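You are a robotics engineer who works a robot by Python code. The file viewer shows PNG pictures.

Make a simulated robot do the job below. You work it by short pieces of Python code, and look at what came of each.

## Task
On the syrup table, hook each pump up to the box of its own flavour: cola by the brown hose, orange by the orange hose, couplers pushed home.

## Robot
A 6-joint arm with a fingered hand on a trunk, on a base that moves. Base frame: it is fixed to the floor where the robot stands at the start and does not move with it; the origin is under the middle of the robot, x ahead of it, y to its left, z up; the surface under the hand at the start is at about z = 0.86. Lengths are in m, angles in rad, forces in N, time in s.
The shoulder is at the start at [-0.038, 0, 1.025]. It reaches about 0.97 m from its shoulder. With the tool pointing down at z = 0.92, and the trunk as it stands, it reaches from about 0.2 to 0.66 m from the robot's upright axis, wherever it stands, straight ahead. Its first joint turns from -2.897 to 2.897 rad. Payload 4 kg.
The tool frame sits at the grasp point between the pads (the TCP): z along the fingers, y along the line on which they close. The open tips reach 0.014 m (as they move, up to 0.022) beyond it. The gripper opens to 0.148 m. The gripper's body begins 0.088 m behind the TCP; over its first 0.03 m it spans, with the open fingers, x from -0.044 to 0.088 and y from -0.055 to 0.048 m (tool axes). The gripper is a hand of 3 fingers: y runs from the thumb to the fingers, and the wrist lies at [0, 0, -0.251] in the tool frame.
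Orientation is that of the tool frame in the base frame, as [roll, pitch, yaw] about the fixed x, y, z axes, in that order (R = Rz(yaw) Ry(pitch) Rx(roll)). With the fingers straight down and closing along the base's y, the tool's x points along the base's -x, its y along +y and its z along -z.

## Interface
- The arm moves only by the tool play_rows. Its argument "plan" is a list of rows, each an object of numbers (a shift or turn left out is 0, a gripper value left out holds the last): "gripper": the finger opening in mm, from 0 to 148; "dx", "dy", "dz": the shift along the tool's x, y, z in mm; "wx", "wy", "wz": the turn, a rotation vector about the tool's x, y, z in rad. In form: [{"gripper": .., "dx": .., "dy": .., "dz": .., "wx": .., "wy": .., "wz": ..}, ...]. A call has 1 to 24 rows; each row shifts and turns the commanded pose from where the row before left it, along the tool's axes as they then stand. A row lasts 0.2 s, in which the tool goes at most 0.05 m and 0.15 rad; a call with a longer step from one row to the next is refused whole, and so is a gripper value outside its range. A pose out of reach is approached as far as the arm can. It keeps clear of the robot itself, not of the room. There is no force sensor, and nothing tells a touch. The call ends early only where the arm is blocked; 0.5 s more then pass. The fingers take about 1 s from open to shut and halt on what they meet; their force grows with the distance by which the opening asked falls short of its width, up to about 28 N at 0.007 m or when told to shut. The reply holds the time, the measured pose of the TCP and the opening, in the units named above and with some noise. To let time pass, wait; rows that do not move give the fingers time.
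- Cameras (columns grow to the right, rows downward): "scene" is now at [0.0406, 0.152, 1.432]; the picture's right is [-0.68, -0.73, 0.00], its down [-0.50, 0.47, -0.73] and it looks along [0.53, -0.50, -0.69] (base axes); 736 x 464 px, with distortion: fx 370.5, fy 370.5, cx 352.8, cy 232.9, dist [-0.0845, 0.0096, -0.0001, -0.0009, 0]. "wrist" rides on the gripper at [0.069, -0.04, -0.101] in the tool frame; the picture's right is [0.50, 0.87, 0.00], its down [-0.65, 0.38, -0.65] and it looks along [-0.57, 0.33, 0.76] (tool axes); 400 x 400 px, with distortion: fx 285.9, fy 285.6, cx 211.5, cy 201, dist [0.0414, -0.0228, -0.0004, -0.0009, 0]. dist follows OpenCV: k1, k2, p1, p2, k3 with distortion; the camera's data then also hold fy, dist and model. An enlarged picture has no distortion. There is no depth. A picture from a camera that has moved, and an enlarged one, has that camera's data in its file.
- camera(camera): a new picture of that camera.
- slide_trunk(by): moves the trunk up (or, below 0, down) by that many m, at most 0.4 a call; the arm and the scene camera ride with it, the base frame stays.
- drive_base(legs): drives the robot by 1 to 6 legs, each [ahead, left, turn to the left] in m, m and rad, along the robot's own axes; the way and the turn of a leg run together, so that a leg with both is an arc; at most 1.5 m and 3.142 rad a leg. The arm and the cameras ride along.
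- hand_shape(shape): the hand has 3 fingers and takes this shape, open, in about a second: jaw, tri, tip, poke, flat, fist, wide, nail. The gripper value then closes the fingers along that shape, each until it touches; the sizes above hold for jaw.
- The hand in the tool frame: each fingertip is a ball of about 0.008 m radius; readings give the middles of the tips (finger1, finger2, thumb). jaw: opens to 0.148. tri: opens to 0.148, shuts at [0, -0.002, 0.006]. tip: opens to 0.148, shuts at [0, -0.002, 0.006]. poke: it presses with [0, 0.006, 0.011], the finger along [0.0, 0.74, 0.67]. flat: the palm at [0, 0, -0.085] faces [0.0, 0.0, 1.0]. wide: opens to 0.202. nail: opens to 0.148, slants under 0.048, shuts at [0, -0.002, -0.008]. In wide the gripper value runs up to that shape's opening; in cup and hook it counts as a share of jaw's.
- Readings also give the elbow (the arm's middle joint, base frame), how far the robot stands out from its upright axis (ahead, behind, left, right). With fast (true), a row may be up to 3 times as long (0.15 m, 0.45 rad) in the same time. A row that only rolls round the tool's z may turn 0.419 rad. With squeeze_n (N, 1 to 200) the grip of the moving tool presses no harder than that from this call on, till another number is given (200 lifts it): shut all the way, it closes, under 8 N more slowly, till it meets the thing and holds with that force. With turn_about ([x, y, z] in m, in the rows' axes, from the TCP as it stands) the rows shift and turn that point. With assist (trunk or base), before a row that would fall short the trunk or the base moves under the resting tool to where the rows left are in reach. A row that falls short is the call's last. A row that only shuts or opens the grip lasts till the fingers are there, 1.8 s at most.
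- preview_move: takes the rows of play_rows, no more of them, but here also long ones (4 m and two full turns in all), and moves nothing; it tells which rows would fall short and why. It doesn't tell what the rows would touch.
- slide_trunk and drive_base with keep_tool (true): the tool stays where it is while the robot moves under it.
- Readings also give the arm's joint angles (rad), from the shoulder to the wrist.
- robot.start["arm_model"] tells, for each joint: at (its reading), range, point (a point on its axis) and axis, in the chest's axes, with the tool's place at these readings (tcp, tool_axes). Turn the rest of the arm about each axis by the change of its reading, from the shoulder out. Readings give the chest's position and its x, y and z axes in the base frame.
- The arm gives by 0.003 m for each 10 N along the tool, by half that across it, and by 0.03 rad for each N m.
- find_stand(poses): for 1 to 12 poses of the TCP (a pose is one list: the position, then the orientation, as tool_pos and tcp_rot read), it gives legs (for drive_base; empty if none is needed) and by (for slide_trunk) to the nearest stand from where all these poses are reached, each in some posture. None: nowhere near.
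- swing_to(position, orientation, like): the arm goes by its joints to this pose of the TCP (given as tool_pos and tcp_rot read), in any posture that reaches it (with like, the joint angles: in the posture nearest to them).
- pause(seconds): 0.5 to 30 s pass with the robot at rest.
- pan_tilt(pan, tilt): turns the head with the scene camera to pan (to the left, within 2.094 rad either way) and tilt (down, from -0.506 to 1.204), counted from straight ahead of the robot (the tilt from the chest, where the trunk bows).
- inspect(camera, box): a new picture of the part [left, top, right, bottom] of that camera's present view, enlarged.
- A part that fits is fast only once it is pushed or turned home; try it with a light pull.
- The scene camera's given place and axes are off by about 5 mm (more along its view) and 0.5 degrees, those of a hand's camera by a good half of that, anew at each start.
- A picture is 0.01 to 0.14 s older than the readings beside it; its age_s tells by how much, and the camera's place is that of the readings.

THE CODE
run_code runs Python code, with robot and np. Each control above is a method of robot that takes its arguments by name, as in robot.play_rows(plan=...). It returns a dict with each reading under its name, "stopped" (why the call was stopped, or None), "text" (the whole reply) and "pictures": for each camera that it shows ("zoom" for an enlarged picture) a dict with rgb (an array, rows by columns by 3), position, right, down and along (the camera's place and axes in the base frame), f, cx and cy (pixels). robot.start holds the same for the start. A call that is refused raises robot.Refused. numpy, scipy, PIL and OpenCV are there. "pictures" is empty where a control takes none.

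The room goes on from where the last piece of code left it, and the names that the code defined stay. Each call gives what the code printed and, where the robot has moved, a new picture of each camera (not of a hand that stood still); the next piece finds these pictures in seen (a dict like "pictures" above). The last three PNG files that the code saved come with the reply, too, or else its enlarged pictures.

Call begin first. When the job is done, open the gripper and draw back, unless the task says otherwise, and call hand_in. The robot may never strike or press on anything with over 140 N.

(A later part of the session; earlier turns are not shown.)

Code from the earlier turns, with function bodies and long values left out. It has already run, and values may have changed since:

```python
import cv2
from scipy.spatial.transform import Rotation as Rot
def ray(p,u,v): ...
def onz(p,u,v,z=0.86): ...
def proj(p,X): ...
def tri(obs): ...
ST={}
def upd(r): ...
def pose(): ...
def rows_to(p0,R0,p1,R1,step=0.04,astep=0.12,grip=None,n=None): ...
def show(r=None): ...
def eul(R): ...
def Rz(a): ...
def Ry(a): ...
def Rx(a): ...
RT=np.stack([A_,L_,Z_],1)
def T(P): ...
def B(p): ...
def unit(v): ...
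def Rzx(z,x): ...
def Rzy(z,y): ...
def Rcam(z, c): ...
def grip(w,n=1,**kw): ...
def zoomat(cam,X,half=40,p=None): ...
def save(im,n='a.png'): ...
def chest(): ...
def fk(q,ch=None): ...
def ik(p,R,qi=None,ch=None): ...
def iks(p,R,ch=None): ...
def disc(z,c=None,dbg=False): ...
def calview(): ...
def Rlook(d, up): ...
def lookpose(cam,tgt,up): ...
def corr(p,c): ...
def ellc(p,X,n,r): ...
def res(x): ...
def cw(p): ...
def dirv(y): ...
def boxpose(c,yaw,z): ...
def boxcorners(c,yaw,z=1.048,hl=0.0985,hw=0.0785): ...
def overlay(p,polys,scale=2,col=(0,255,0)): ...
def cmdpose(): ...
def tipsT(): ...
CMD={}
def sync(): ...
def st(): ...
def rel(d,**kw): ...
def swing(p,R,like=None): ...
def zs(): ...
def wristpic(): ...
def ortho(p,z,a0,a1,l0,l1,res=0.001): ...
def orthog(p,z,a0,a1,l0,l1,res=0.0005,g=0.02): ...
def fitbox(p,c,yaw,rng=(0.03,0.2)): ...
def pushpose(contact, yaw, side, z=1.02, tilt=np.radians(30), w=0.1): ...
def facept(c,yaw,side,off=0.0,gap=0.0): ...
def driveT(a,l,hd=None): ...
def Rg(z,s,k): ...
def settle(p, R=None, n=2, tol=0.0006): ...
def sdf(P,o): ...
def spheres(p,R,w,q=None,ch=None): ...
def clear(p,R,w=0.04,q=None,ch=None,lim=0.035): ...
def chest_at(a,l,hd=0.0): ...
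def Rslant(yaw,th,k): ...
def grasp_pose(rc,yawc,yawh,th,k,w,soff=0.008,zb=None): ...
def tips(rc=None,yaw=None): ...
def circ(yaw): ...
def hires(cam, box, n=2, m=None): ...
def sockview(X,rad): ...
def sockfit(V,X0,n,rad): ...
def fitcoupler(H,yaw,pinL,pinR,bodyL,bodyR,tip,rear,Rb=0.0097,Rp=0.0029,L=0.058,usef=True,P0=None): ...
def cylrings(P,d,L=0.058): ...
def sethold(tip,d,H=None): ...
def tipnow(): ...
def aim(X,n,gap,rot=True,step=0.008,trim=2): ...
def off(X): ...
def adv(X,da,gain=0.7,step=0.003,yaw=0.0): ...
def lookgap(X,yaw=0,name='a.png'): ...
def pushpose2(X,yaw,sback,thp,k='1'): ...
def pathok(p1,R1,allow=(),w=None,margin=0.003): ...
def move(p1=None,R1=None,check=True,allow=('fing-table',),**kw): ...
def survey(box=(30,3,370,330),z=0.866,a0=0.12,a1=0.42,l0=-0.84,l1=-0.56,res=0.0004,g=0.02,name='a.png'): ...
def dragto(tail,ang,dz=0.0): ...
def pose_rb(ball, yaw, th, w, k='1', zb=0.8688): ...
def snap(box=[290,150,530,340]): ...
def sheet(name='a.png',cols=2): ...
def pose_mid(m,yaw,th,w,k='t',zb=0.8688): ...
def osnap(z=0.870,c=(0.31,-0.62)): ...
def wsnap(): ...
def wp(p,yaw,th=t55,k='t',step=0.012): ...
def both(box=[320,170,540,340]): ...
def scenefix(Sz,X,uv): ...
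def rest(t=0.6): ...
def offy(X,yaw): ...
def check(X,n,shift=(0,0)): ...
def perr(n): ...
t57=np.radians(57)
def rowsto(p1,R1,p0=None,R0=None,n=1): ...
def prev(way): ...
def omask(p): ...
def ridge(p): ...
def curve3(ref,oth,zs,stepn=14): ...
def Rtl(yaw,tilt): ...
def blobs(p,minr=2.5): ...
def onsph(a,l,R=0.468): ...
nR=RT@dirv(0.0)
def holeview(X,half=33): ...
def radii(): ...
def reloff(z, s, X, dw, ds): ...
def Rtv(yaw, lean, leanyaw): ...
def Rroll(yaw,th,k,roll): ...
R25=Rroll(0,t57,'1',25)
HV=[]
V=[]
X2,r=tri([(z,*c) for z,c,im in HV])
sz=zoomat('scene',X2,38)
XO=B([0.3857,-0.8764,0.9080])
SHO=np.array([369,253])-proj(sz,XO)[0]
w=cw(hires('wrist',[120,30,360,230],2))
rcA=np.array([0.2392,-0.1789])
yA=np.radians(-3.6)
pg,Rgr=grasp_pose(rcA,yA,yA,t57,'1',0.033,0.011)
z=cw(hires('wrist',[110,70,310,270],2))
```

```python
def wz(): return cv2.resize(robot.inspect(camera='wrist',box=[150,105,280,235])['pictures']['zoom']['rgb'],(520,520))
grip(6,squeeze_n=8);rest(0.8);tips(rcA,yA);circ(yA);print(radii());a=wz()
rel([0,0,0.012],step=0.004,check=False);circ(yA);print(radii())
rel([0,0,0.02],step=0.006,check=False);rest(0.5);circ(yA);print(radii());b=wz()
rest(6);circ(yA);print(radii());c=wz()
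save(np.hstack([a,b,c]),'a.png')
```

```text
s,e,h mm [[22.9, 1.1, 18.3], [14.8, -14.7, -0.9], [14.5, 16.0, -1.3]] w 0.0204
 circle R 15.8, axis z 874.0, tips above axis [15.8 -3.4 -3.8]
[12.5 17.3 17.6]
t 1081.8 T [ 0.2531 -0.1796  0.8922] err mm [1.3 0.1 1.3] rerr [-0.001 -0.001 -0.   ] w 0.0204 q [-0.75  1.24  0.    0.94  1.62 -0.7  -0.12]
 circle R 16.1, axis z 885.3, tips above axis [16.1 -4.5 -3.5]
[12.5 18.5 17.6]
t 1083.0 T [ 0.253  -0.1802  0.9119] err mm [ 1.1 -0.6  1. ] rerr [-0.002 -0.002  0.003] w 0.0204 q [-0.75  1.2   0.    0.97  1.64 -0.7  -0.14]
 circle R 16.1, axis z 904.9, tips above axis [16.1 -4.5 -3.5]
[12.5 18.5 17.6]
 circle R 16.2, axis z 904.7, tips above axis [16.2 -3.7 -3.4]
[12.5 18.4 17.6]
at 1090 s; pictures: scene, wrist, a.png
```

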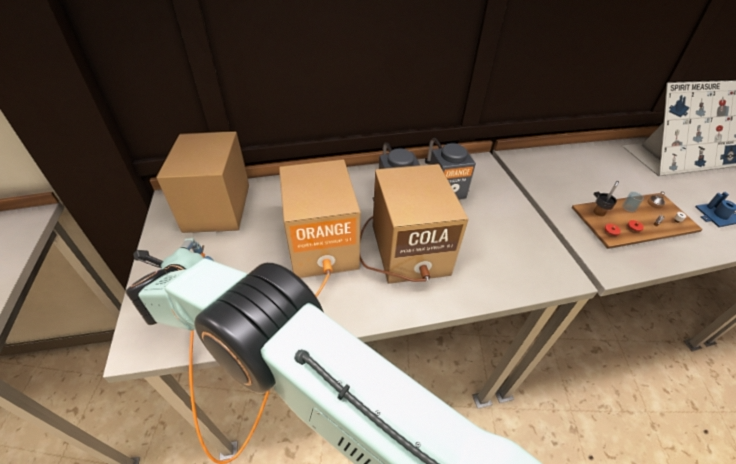

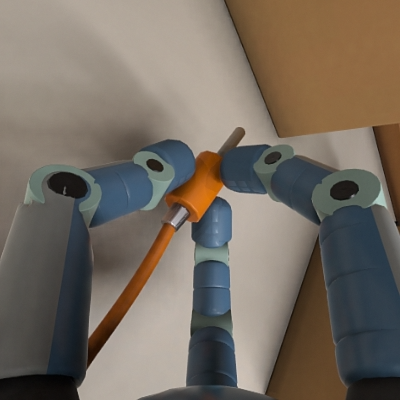

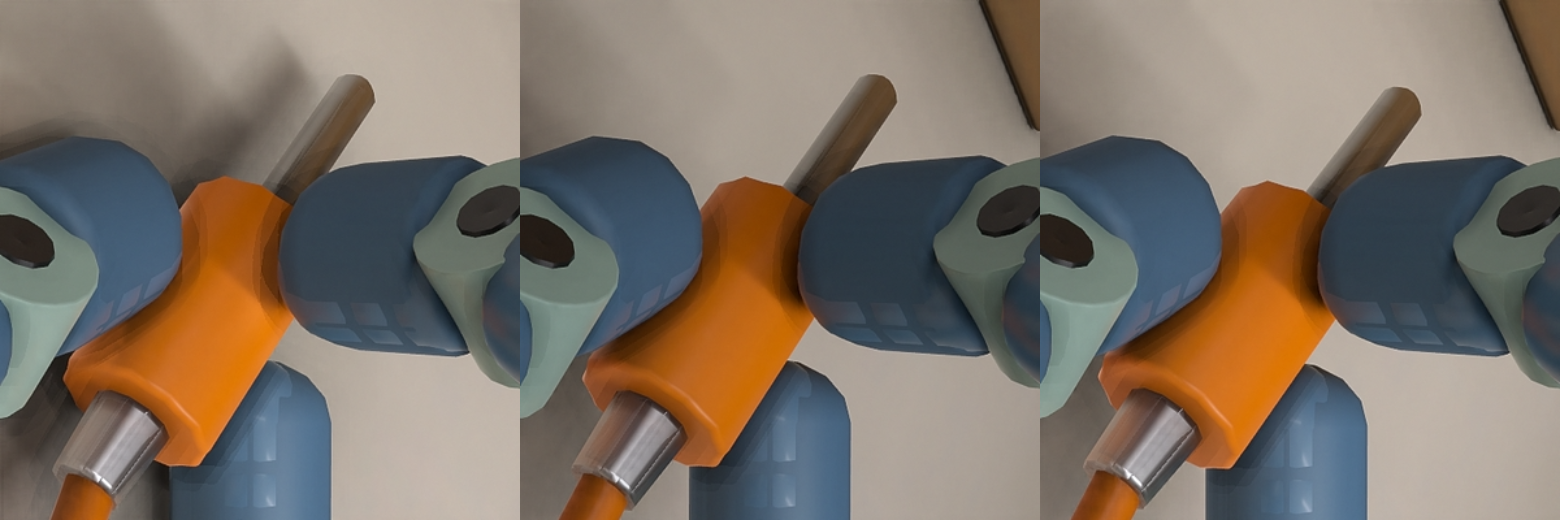

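```python
ims=[];bx=[120,200,520,460]
for P,roll in (([0.20,-0.27,1.0],0),([0.12,-0.38,1.10],0),([0.11,-0.50,1.14],0),([0.10,-0.62,1.13],5)):
    move(B(P),Rroll(0,t57,'1',roll),step=0.01,quiet=True);circ(0);print(radii());snap(bx)
    if radii()[1]<14:break
save(np.vstack([np.hstack([cv2.resize(i,(700,455)) for i in ims[:2]]),np.hstack([cv2.resize(i,(700,455)) for i in (ims+ims)[2:4]])]),'a.png')
```

```text
circle R 16.4, axis z 993.9, tips above axis [16.3 -4.3 -3.2]
[12.5 18.8 17.6]
 circle R 16.4, axis z 1094.0, tips above axis [16.3 -4.3 -3.2]
[12.5 18.8 17.6]
 circle R 16.4, axis z 1134.2, tips above axis [16.3 -4.2 -3.2]
[12.5 18.8 17.6]
 circle R 15.8, axis z 1122.7, tips above axis [15.7 -4.  -1.6]
[12.9 17.7 17.6]
at 1103 s; pictures: scene, wrist, a.png
```

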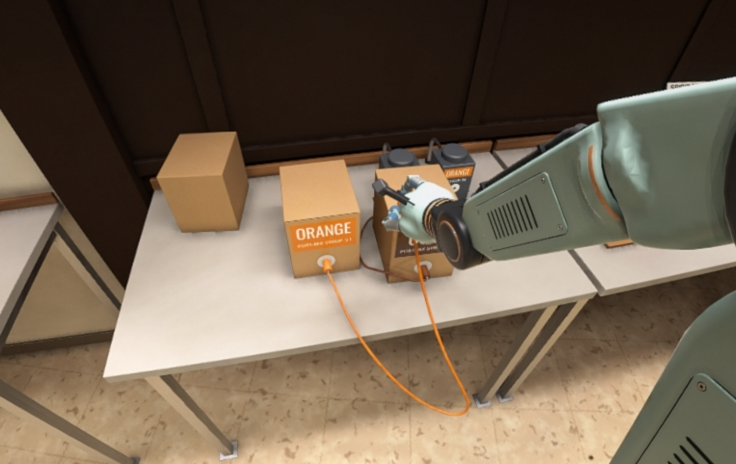

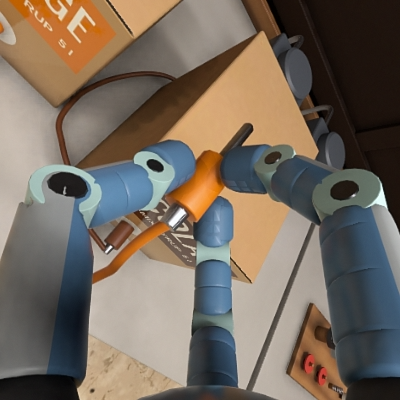

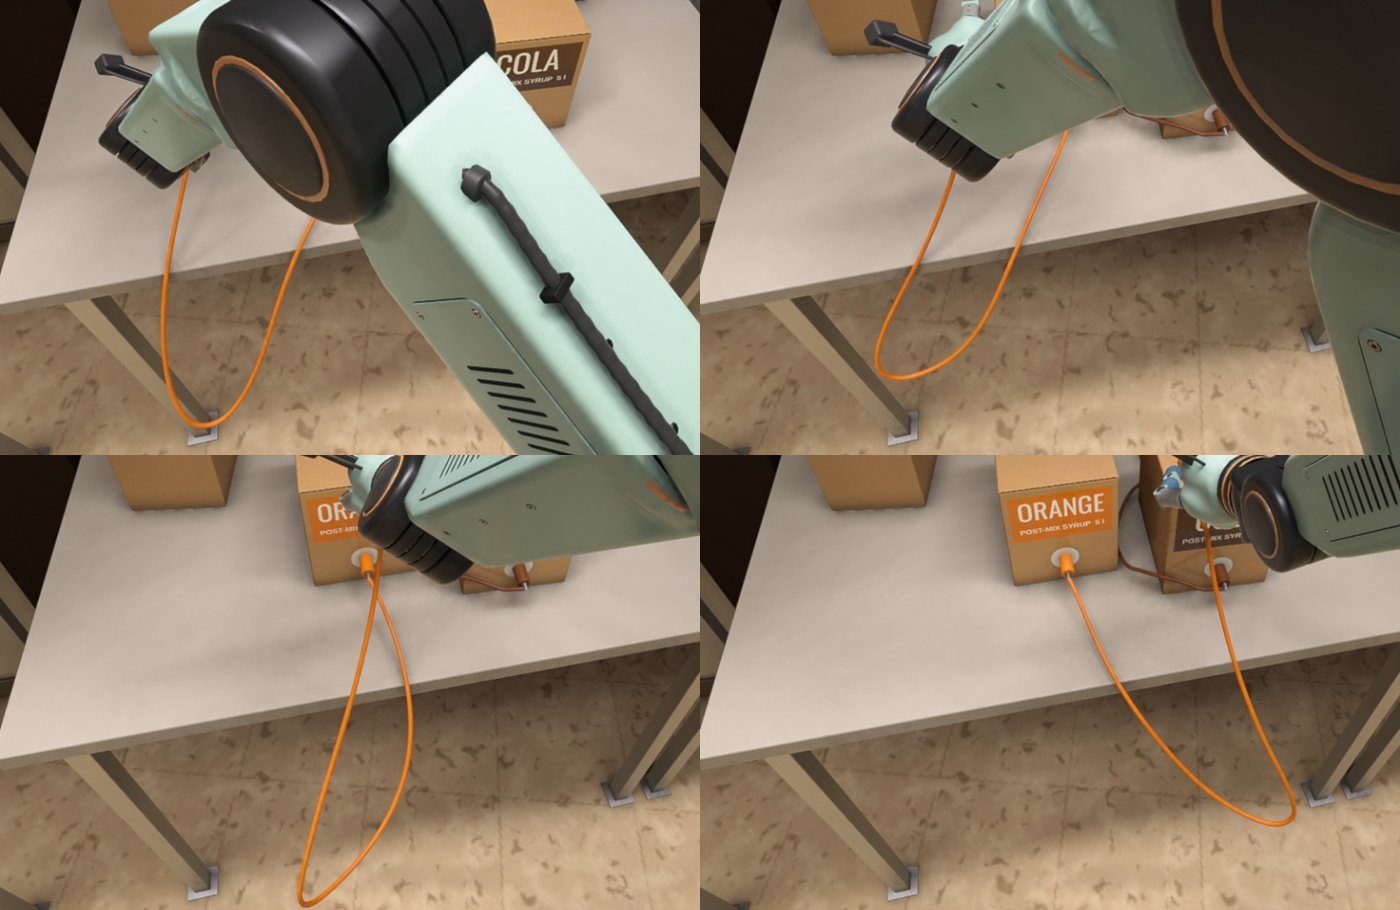

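```python
ims=[];bx=[260,140,620,440]
for P,roll in (([0.09,-0.76,1.11],15),([0.11,-0.87,1.05],22),([0.21,-0.88,0.96],25),([0.305,-0.879,0.918],25)):
    move(B(P),Rroll(0,t57,'1',roll),step=0.01,quiet=True);circ(0);print(radii());snap(bx)
    if radii()[1]<14:break
rest(0.5);st()
save(np.vstack([np.hstack([cv2.resize(i,(540,450)) for i in ims[:2]]),np.hstack([cv2.resize(i,(540,450)) for i in (ims+ims)[2:4]])]),'c.png')
H=cw(hires('wrist',[150,85,300,235],2));save(H['rgb'],'a.png');print(H['rgb'].shape)
Sz=zoomat('scene',XO,38);save(cv2.resize(Sz['rgb'],None,fx=2,fy=2,interpolation=cv2.INTER_CUBIC),'b.png')
```

```text
circle R 16.0, axis z 1105.1, tips above axis [15.5 -7.7  1.3]
[12.9 18.4 17.6]
 circle R 16.0, axis z 1045.2, tips above axis [14.9 -9.3  3.2]
[12.9 18.4 17.6]
 circle R 16.0, axis z 955.6, tips above axis [ 14.6 -10.    4. ]
[12.9 18.4 17.6]
 circle R 16.0, axis z 914.0, tips above axis [ 14.6 -10.    4.1]
[12.9 18.4 17.6]
t 1115.9 T [ 0.3051 -0.8801  0.9212] err mm [ 0.1 -1.1  3.2] rerr [-0.002 -0.001 -0.003] w 0.0208 q [ 0.53  1.06  0.    1.29 -1.32 -0.72  2.39]
(800, 800, 3)
at 1116 s; pictures: scene, wrist, c.png, a.png, b.png
```

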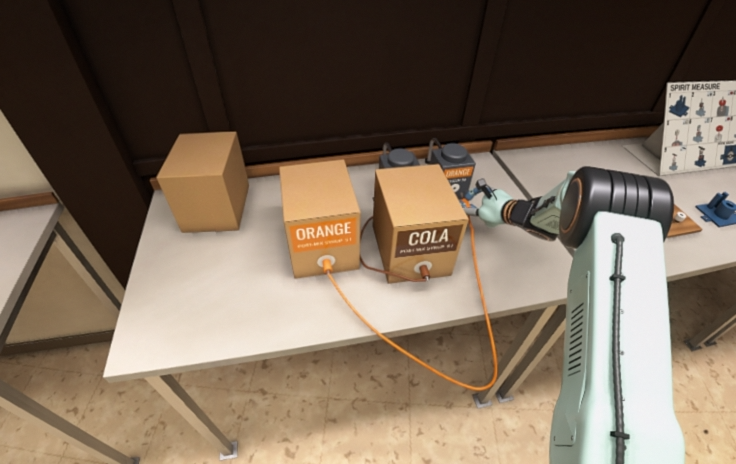

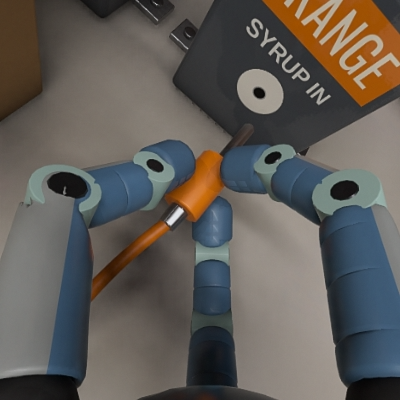

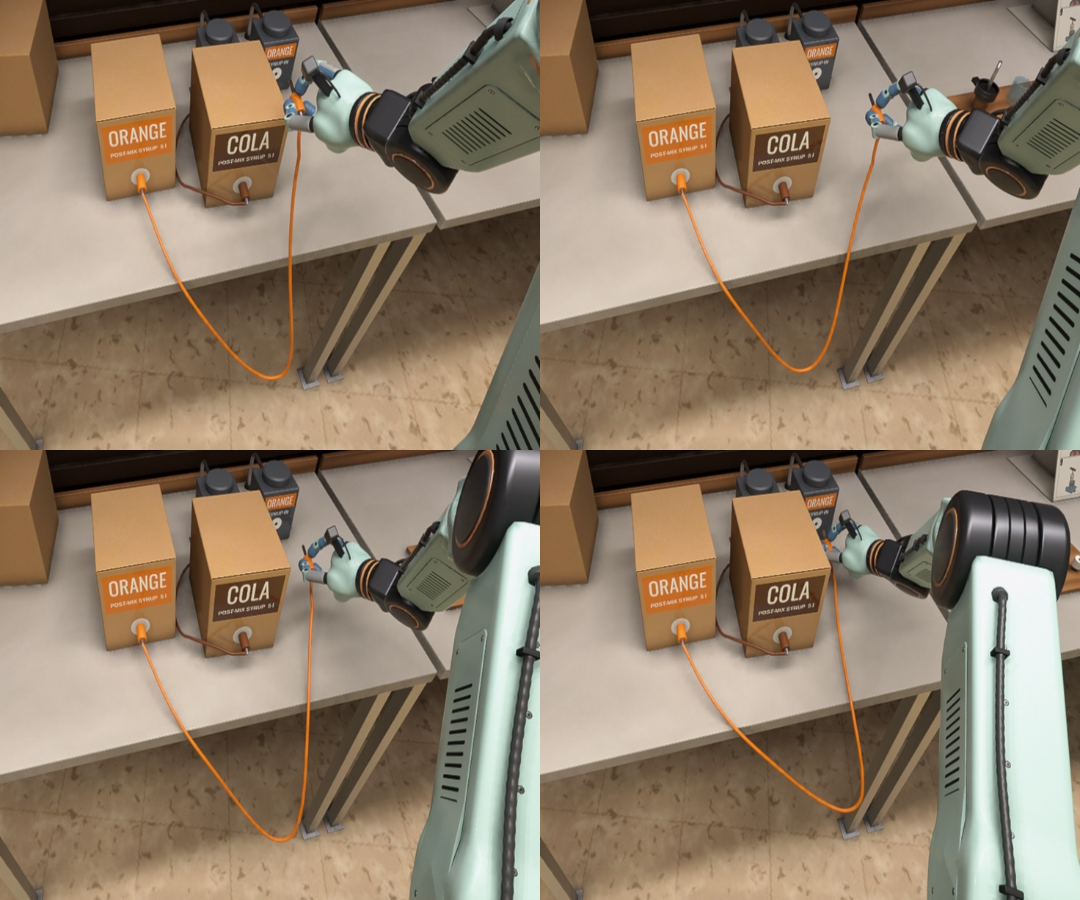

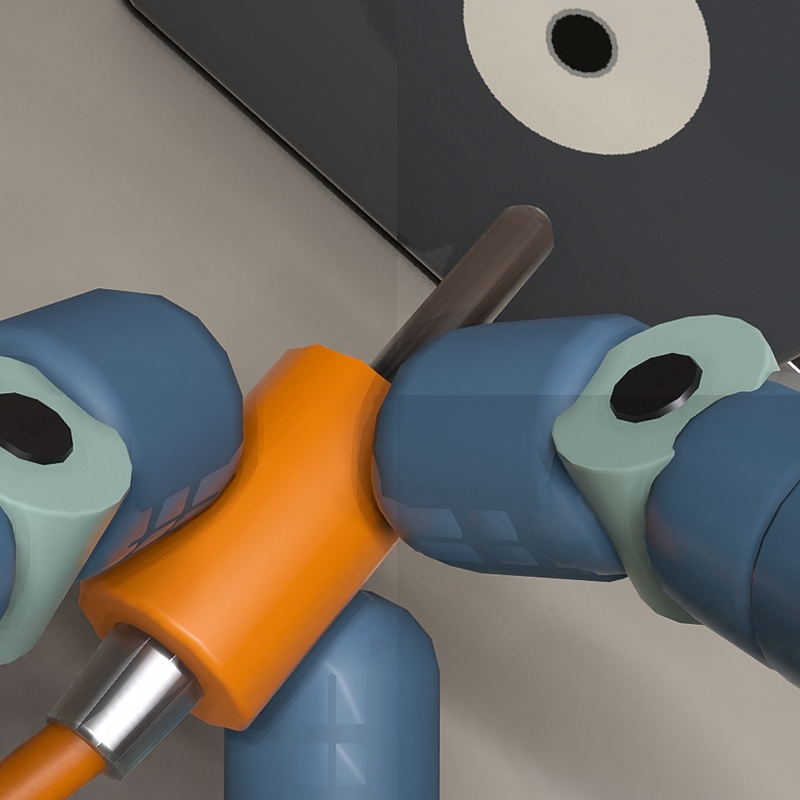

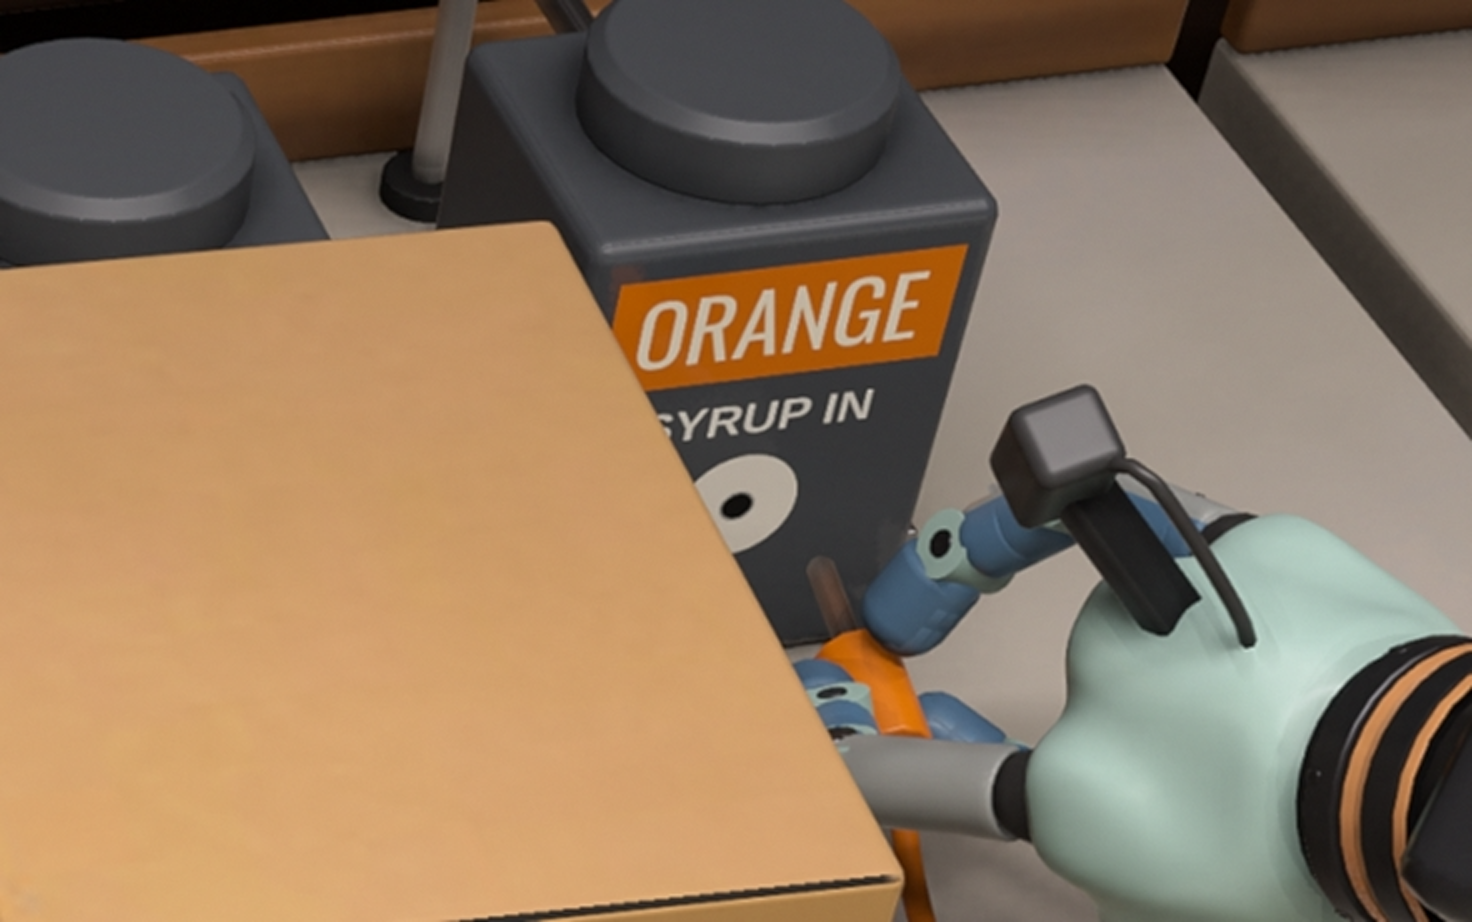

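```python
P,d=fitcoupler(H,0.0,[(500,215),(376,365)],[(552,251),(495,318)],[(286,351),(248,397),(92,575)],[(397,542),(252,719)],(526,229),(163,660))
Sf=scenefix(Sz,XO,(368,252))
Xt,r=tri([(H,526,229),(Sf,410.5,283)]);print('tri tip',T(Xt),r)
print('hole in wrist',proj(H,XO)[0])
Xh,r=tri([(H,582,43),(Sf,368,252)]);print('tri hole',T(Xh),r)
```

```text
rear [ 0.2925 -0.8742  0.909 ] tip [ 0.3493 -0.8786  0.9195] yaw,pitch [-0.0772  0.1813] radii [ 2.9389  9.4003 16.0112] res [ 1.5 -2.   0.7 -0.1  1.2  0.5  0.1 -1.  -1.4  0.8  0.8  0.3 -0.1 -0.8
  0.2  1.7  0.1 -1.5  0.2 -0.7  0.5]
scene shift px [ 4.8679 20.6513]
tri tip [ 0.3446 -0.8776  0.922 ] [0.0003, 0.0003]
hole in wrist [595.2895  52.7528]
tri hole [ 0.3812 -0.8739  0.9117] [0.0002, 0.0002]
at 1116 s; pictures: none, as the robot has not moved
```

```python
def plane(p,a,b):
    o,w1=ray(p,*a);o,w2=ray(p,*b);return unit(np.cross(w1,w2))
n1=plane(H,(526,229),(163,660));n2=plane(Sf,(410.5,283),(451,367.5))
dd=unit(np.cross(n1,n2));dd*=np.sign(dd@nR);print('dir from two views',RT.T@dd,'angle between planes',np.degrees(np.arccos(abs(n1@n2))))
im=cv2.resize(Sz['rgb'],None,fx=4,fy=4,interpolation=cv2.INTER_CUBIC)
sh=np.array([410.5,283])-proj(Sf,P+d*0.057)[0];print(sh)
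for dv,c in ((d,(0,255,0)),(nR,(255,0,255))):
  for sdist in (0,0.029,0.057):
    u,v=(proj(Sf,P+d*0.057-dv*sdist)[0]+sh+0.5)*4;cv2.drawMarker(im,(int(u),int(v)),c,cv2.MARKER_CROSS,11,1)
save(im[950:1650,1400:2100],'a.png')
```

```text
dir from two views [ 0.9951 -0.0989 -0.0061] angle between planes 22.64788895115829
[2.6127 1.3939]
at 1116 s; pictures: a.png
```

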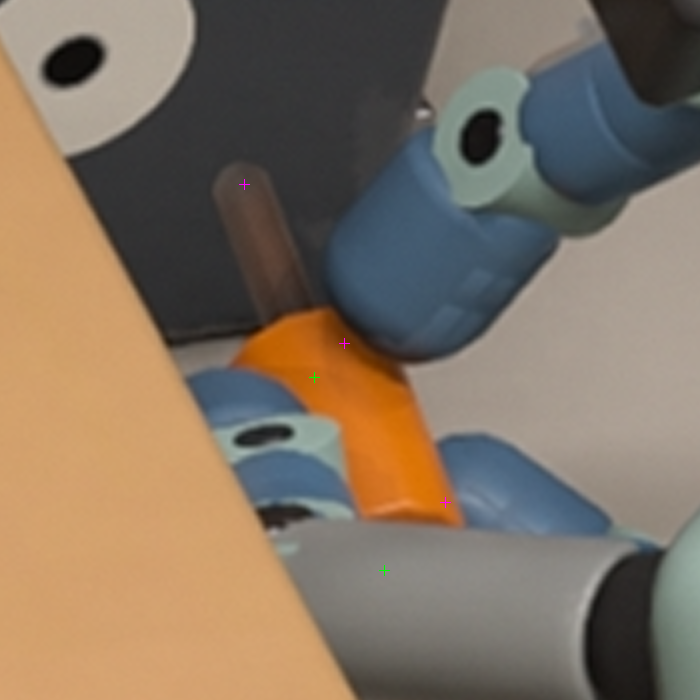

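```python
sethold(P+d*0.058,RT@unit([1,-0.078,0.17]))
XO2=XO+RT@np.array([0,0.0008,0.0008]);SHO=np.array([368,252])-proj(Sz,XO2)[0]
aim(XO2,nR,0.014,trim=0);print(radii())
aim(XO2,nR,0.006,rot=False,trim=0)
z,s=check(XO2,nR,SHO)
H2=cw(hires('wrist',[150,85,300,235],2));save(H2['rgb'],'b.png')
```

```text
t 1117.6 T [ 0.3298 -0.8813  0.9168] err mm [ 1.2 -2.   2.1] rerr [-0.006  0.001 -0.004] w 0.0208 q [ 0.51  1.14  0.    0.98 -1.86 -0.71  2.94]
 tip-hole mm [-12.8  -1.   -1.2] dir [ 1.     -0.0019 -0.0012]
[12.9 18.4 17.6]
t 1118.3 T [ 0.3355 -0.8798  0.919 ] err mm [ 0.2 -1.4  3.1] rerr [-0.004 -0.002 -0.003] w 0.0208 q [ 0.51  1.16  0.    0.95 -1.88 -0.71  2.98]
 tip-hole mm [-7.   0.7  1.1] dir [ 1.     -0.0004  0.0012]
at 1118 s; pictures: scene, wrist, a.png, b.png
```

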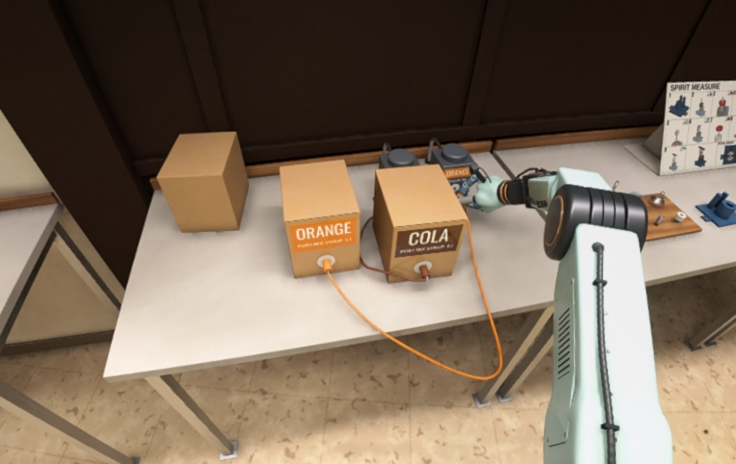

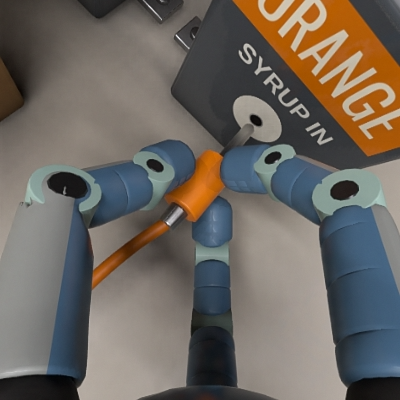

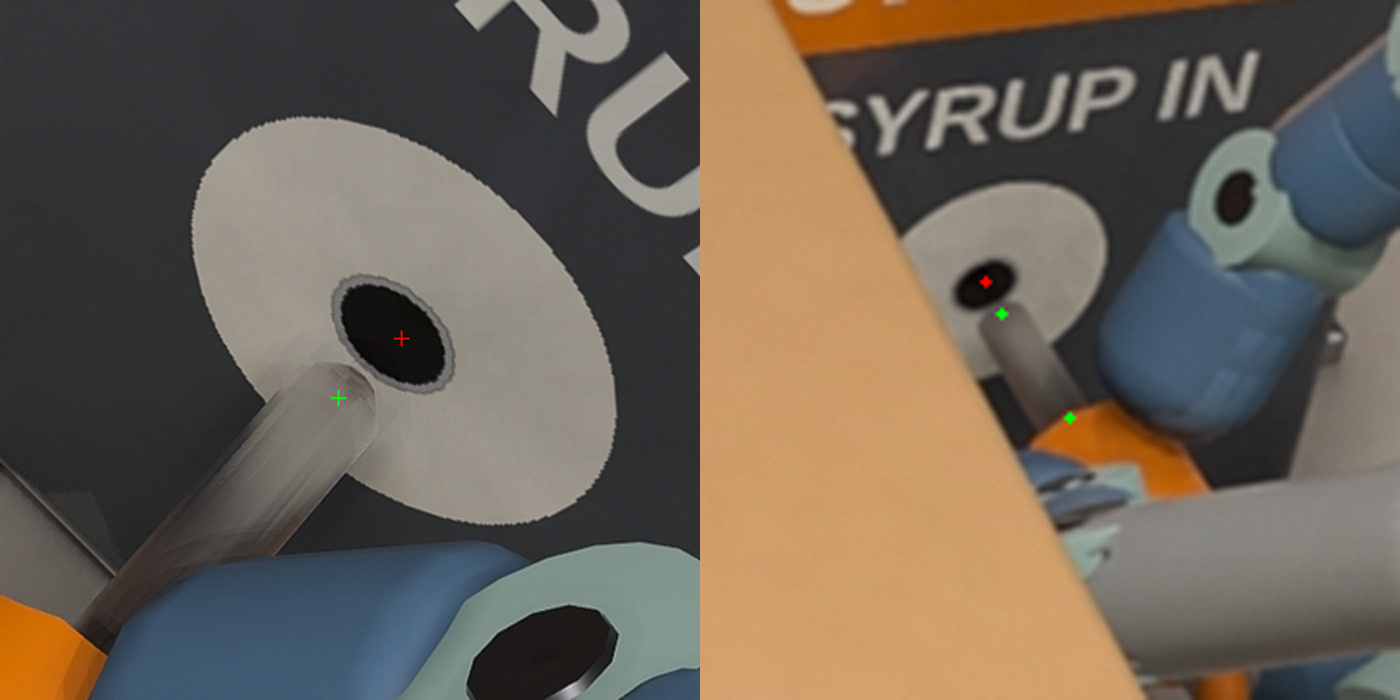

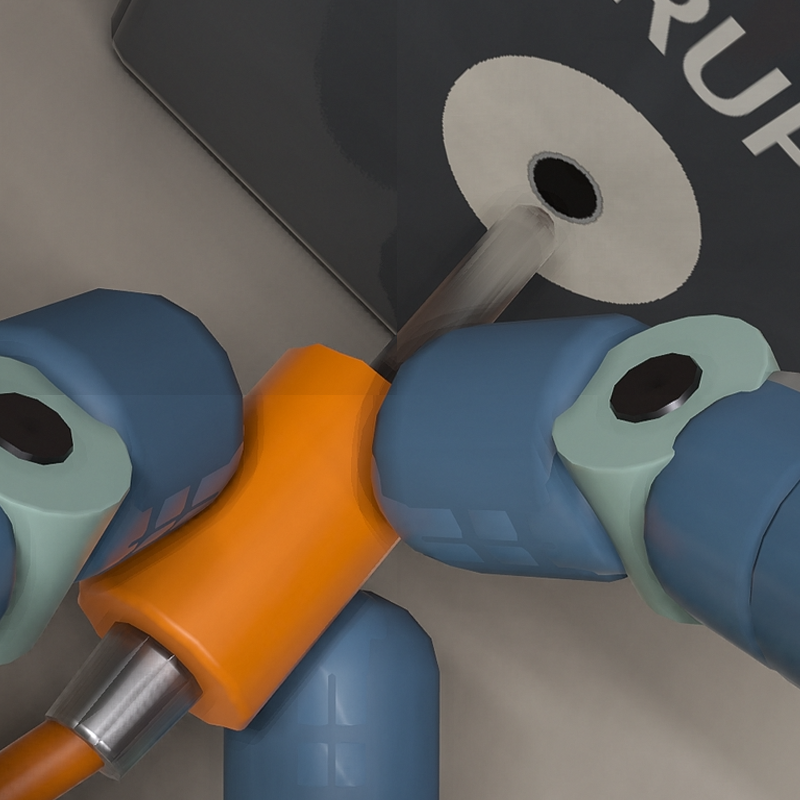

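```python
t,dn=tipnow();p,R=CMD['p'],CMD['R']
for dr in (0,-10,-15,-20):
    dR=Rot.from_rotvec(nR*np.radians(dr)).as_matrix()
    for adv in (0,0.03):
        pp=t+dR@(p-t)+nR*adv;q,e=ik(pp,dR@R);print(dr,adv,np.round(q,2),round(e,4),clear(pp,dR@R,0.012,q,None,0.03))
```

```text
0 0 [ 0.51  1.16  0.    0.95 -1.87 -0.72  2.97] 0.0 ['fing-opump 27']
0 0.03 [ 0.49  1.22  0.    0.84 -1.88 -0.7   3.  ] 0.0134 ['fing-opump -3']
-10 0 [ 0.47  1.1   0.    1.06 -1.87 -0.56  2.84] 0.0 ['fing-opump 27']
-10 0.03 [ 0.45  1.18  0.    0.88 -1.99 -0.58  3.  ] 0.0032 ['fing-opump -3', 'cam-cola 29']
-15 0 [ 0.45  1.07  0.    1.1  -1.86 -0.48  2.77] 0.0 ['fing-opump 27', 'cam-cola 19']
-15 0.03 [ 0.43  1.16  0.    0.91 -2.04 -0.5   2.99] 0.0 ['fing-opump -3', 'cam-cola 18']
-20 0 [ 0.43  1.05  0.    1.14 -1.83 -0.4   2.69] 0.0 ['fing-opump 27', 'cam-cola 9']
-20 0.03 [ 0.41  1.13  0.    0.96 -2.05 -0.42  2.94] 0.0 ['fing-opump -3', 'cam-cola 7']
at 1118 s; pictures: none, as the robot has not moved
```

```python
q,e=ik(p+nR*0.03,R,None,chest_at(-0.37,-0.68));print(np.round(q,2),e)
move(CMD['p']-nR*0.018,check=False,quiet=True,step=0.006)
x,y,h=ST['robot x, y, heading'];dd=Rz(-h)@(B([-0.37,-0.68,0])-[x,y,0])
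r=upd(robot.drive_base(legs=[[float(dd[0]),float(dd[1]),0]],keep_tool=True));sync();print(r['stopped'],T([*ST['robot x, y, heading'][:2],0]));st();print(radii())
aim(XO2,nR,0.016,trim=0)
HV=[holeview(XO2)]
aim(XO2,nR,0.009,rot=False,trim=0)
Sz=zoomat('scene',XO2,38);save(cv2.resize(Sz['rgb'],None,fx=2,fy=2,interpolation=cv2.INTER_CUBIC),'c.png');print(proj(Sz,XO2)[0]*2)
H2=cw(hires('wrist',[150,85,300,235],2));save(H2['rgb'],'b.png');print(proj(H2,XO2)[0],proj(H2,tipnow()[0])[0])
```

```text
[ 0.44  1.04  0.    1.23 -1.67 -0.64  2.75] 2.5284784876212612e-08
None [-0.3691 -0.6818  0.    ]
t 1122.1 T [ 0.3172 -0.8794  0.9195] err mm [0. 0. 0.] rerr [0. 0. 0.] w 0.0208 q [ 0.48  0.94  0.    1.45 -1.52 -0.66  2.54]
[12.9 18.4 17.6]
t 1122.8 T [ 0.3277 -0.88    0.9165] err mm [ 1.2  0.5 -1.4] rerr [0.001 0.001 0.   ] w 0.0208 q [ 0.48  0.96  0.    1.4  -1.55 -0.65  2.58]
 tip-hole mm [-14.9   0.5  -1.5] dir [ 1.      0.0002 -0.001 ]
t 1123.5 T [ 0.3335 -0.8804  0.9176] err mm [ 1.1  0.6 -1.8] rerr [-0.    -0.    -0.001] w 0.0208 q [ 0.47  0.97  0.    1.38 -1.57 -0.65  2.61]
 tip-hole mm [-9.   0.  -0.3] dir [ 1.     -0.0014  0.0003]
[724.6612 466.8812]
[579.3511 153.3984] [528.1905 212.5292]
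at 1123 s; pictures: scene, wrist, c.png, b.png
```

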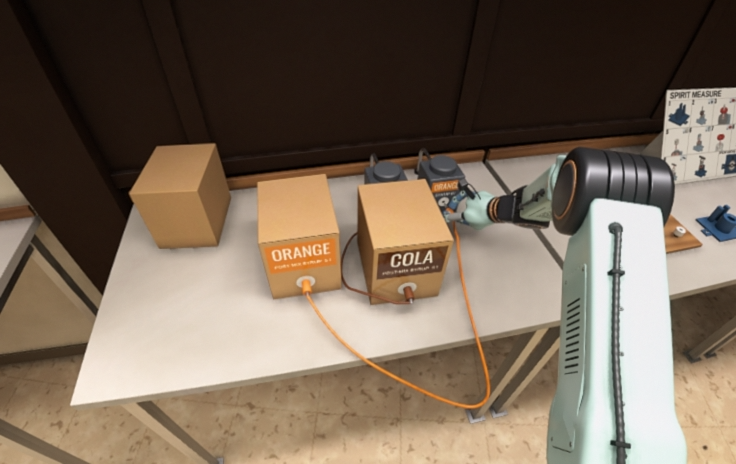

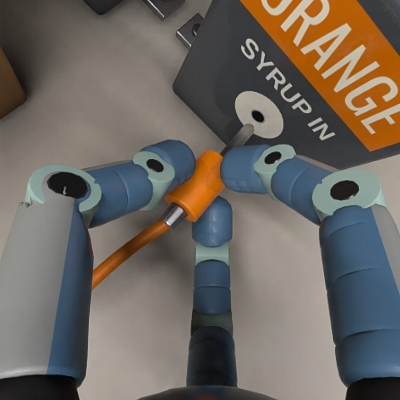

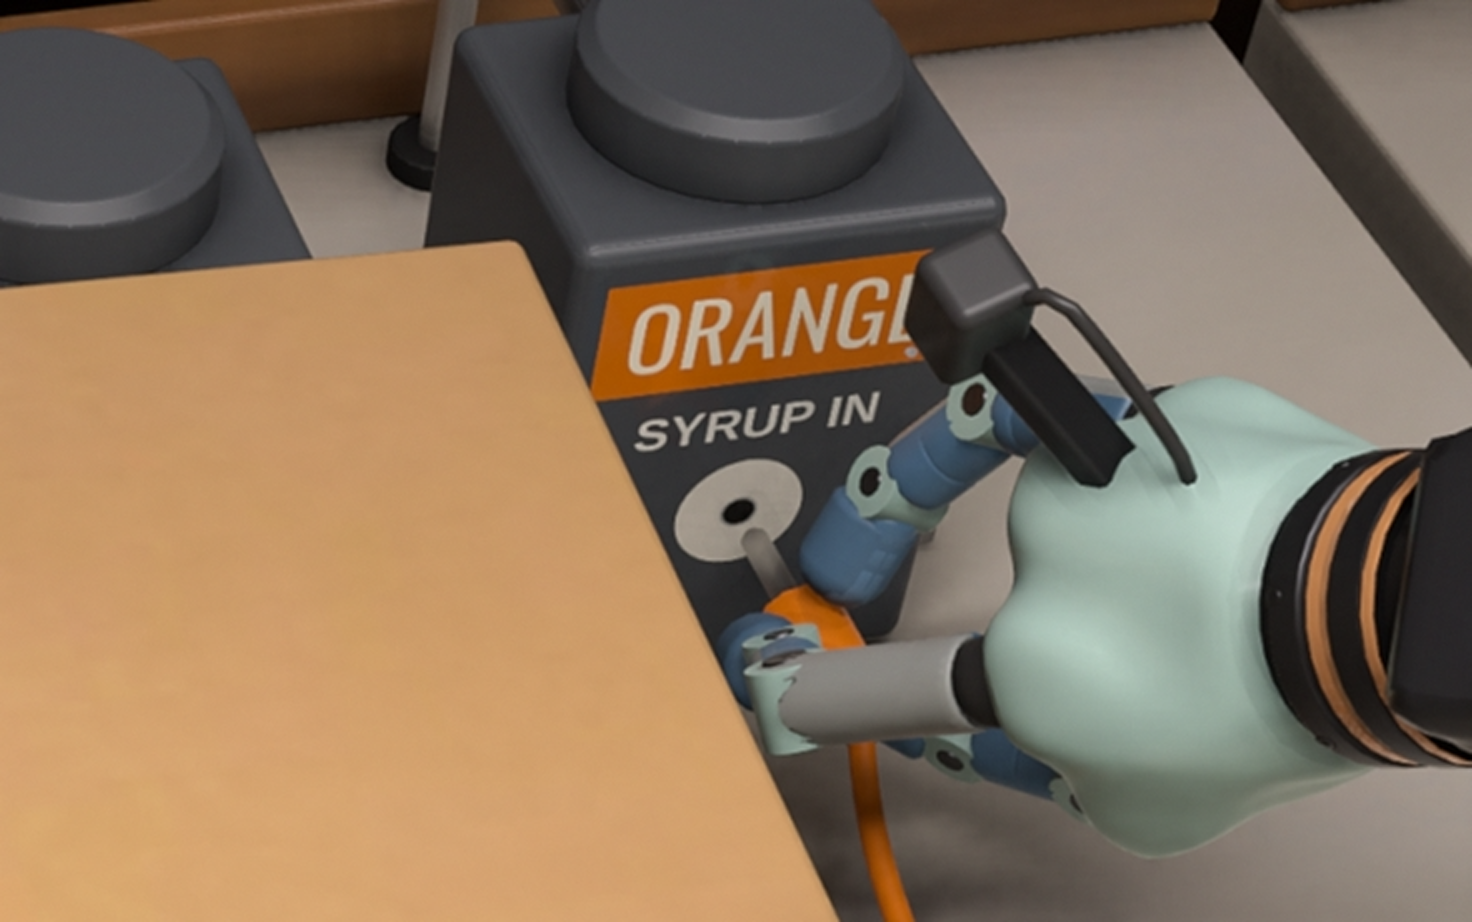

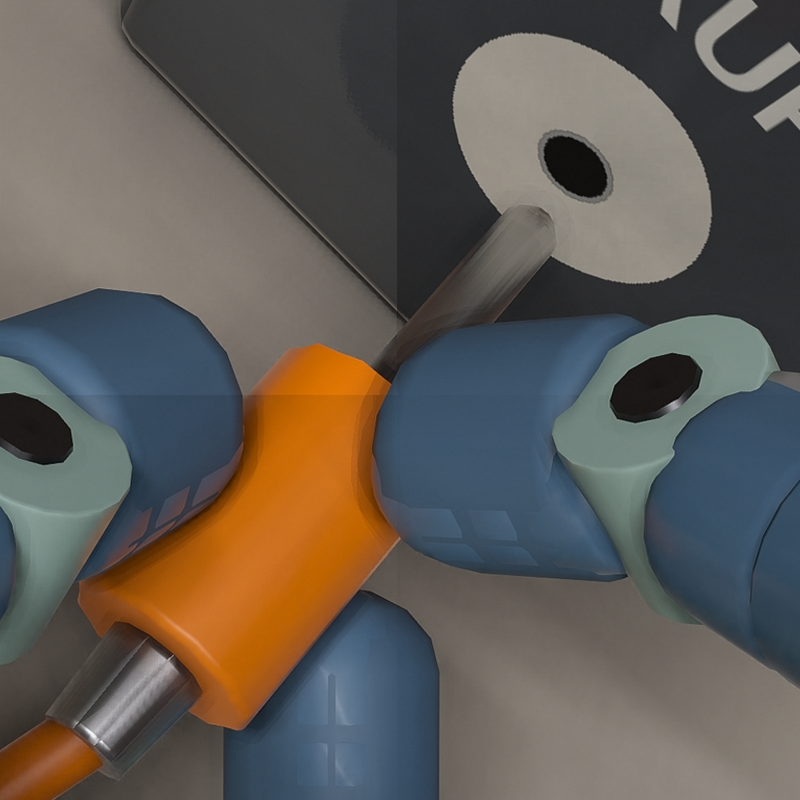

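```python
def solveoff(Hh,Ss,X,dw,ds,aprior=None):
    J=np.array([np.r_[(proj(Hh,X+RT@e*0.001)[0]-proj(Hh,X)[0])/10,(proj(Ss,X+RT@e*0.001)[0]-proj(Ss,X)[0])/2] for e in np.eye(3)]).T
    b=np.r_[np.array(dw)/10,np.array(ds)/2];o=np.linalg.lstsq(J,b,rcond=None)[0];print('free',np.round(o,1),np.round(J@o-b,2))
    if aprior is not None:
        for rows in ([0,1],[2,3],[0,1,2,3]):
            o2=np.linalg.lstsq(J[rows][:,1:],b[rows]-J[rows,0]*aprior,rcond=None)[0];print(' with a',rows,np.round(o2,1))
solveoff(H2,Sz,XO2,(-48,62),(8.5,15),-9.5)
SHO=np.array([369,255])-proj(Sz,XO2)[0]
```

```text
free [-8.9 -0.7 -1.3] [-0.12  0.41 -0.25 -0.33]
 with a [0, 1] [-0.3  0.1]
 with a [2, 3] [-0.7 -1.1]
 with a [0, 1, 2, 3] [-0.5 -0.6]
at 1123 s; pictures: none, as the robot has not moved
```

```python
rel([0.0035,0.0004,0.0005],check=False,quiet=True);print(offy(XO2,0))
rel([0.003,0,0],check=False,quiet=True);print(offy(XO2,0))
z,s=check(XO2,nR,SHO)
```

```text
[-6.9 -1.   2.2]
[-1.5  0.5  1.3]
at 1124 s; pictures: scene, wrist, a.png
```

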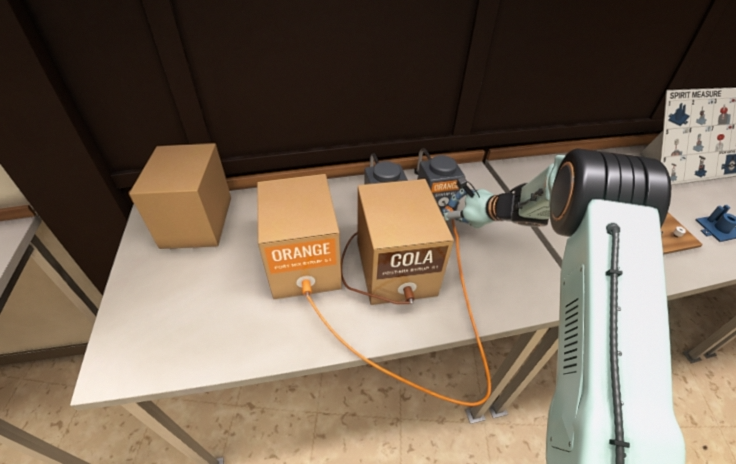

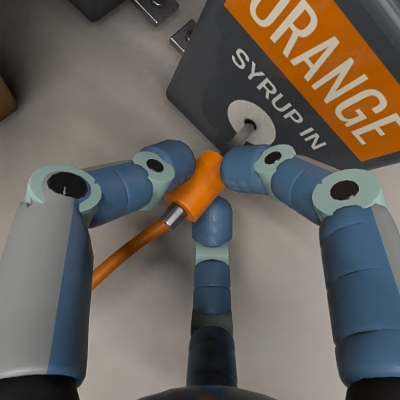

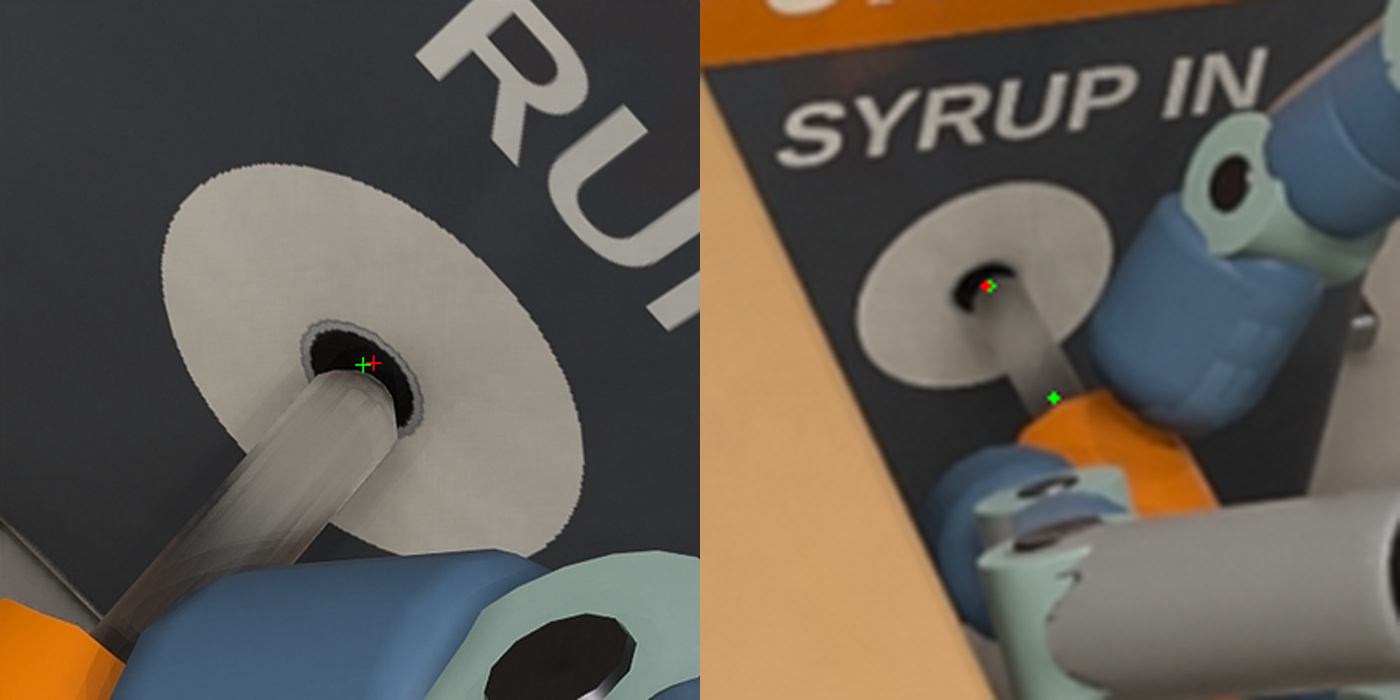

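```python
rel([0.0,0.0007,0],check=False,quiet=True)
for i in range(5):
    move(CMD['p']+nR*0.003,check=False,quiet=True);e=perr(nR);print(i,round(e,1),offy(XO2,0),radii())
    if e>3.2:break
z,s=check(XO2,nR,SHO)
```

```text
0 -0.7 [ 0.1 -0.2  2.3] [12.9 18.4 17.6]
1 -1.8 [4.2 1.8 1.7] [12.9 18.4 17.6]
2 0.2 [5.1 1.  1.7] [12.9 18.4 17.6]
3 0.7 [7.7 1.5 2.4] [13.1 18.4 17.6]
4 1.2 [10.2  0.4  1.7] [11.7 18.4 17.8]
at 1128 s; pictures: scene, wrist, a.png
```

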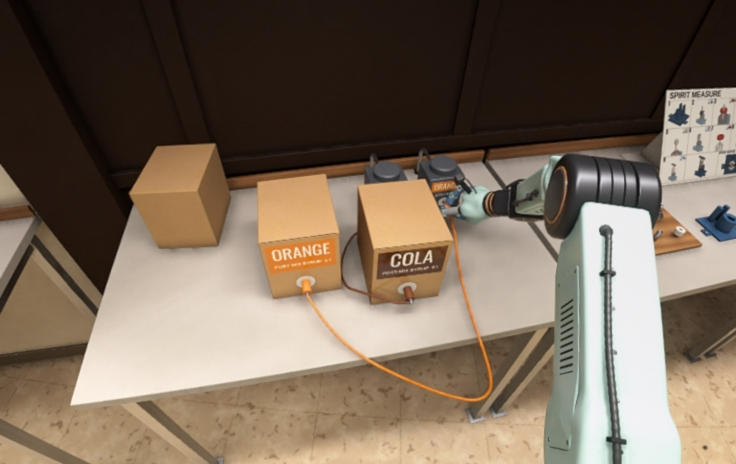

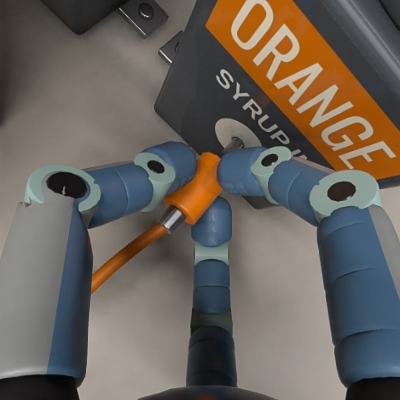

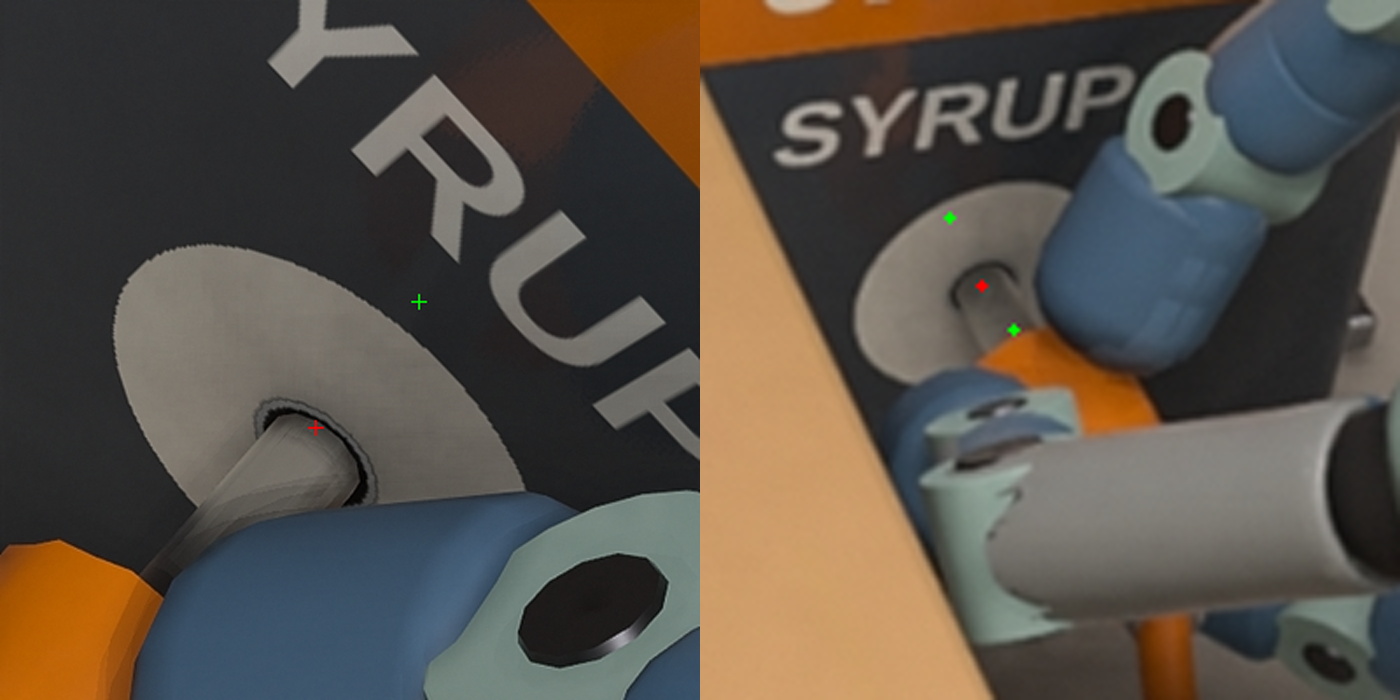

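```python
grip(0,squeeze_n=12);rest(0.5)
for i in range(6):
    move(CMD['p']+nR*0.003,check=False,quiet=True);e=perr(nR);o=offy(XO2,0);print(i,round(e,1),o,radii(),np.round(tipsT()[:,0],4))
    if e>5 or o[0]>20 or tipsT()[0,0]>0.373:break
z,s=check(XO2,nR,SHO)
```

```text
0 1.9 [12.5  0.3  1.7] [11.1 16.8 15.9] [0.3651 0.3531 0.3536]
1 0.3 [17.1 -0.2  2.5] [10.  16.8 15.9] [0.369  0.3577 0.3582]
2 2.0 [18.3 -0.3  2.6] [10.  18.6 15.9] [0.3703 0.3574 0.3595]
3 3.5 [19.8  0.6  2.3] [ 9.2 18.6 16.4] [0.3701 0.3589 0.3605]
4 3.5 [22.8 -0.5  1.6] [ 7.1 18.6 16.4] [0.3709 0.3618 0.3636]
at 1132 s; pictures: scene, wrist, a.png
```

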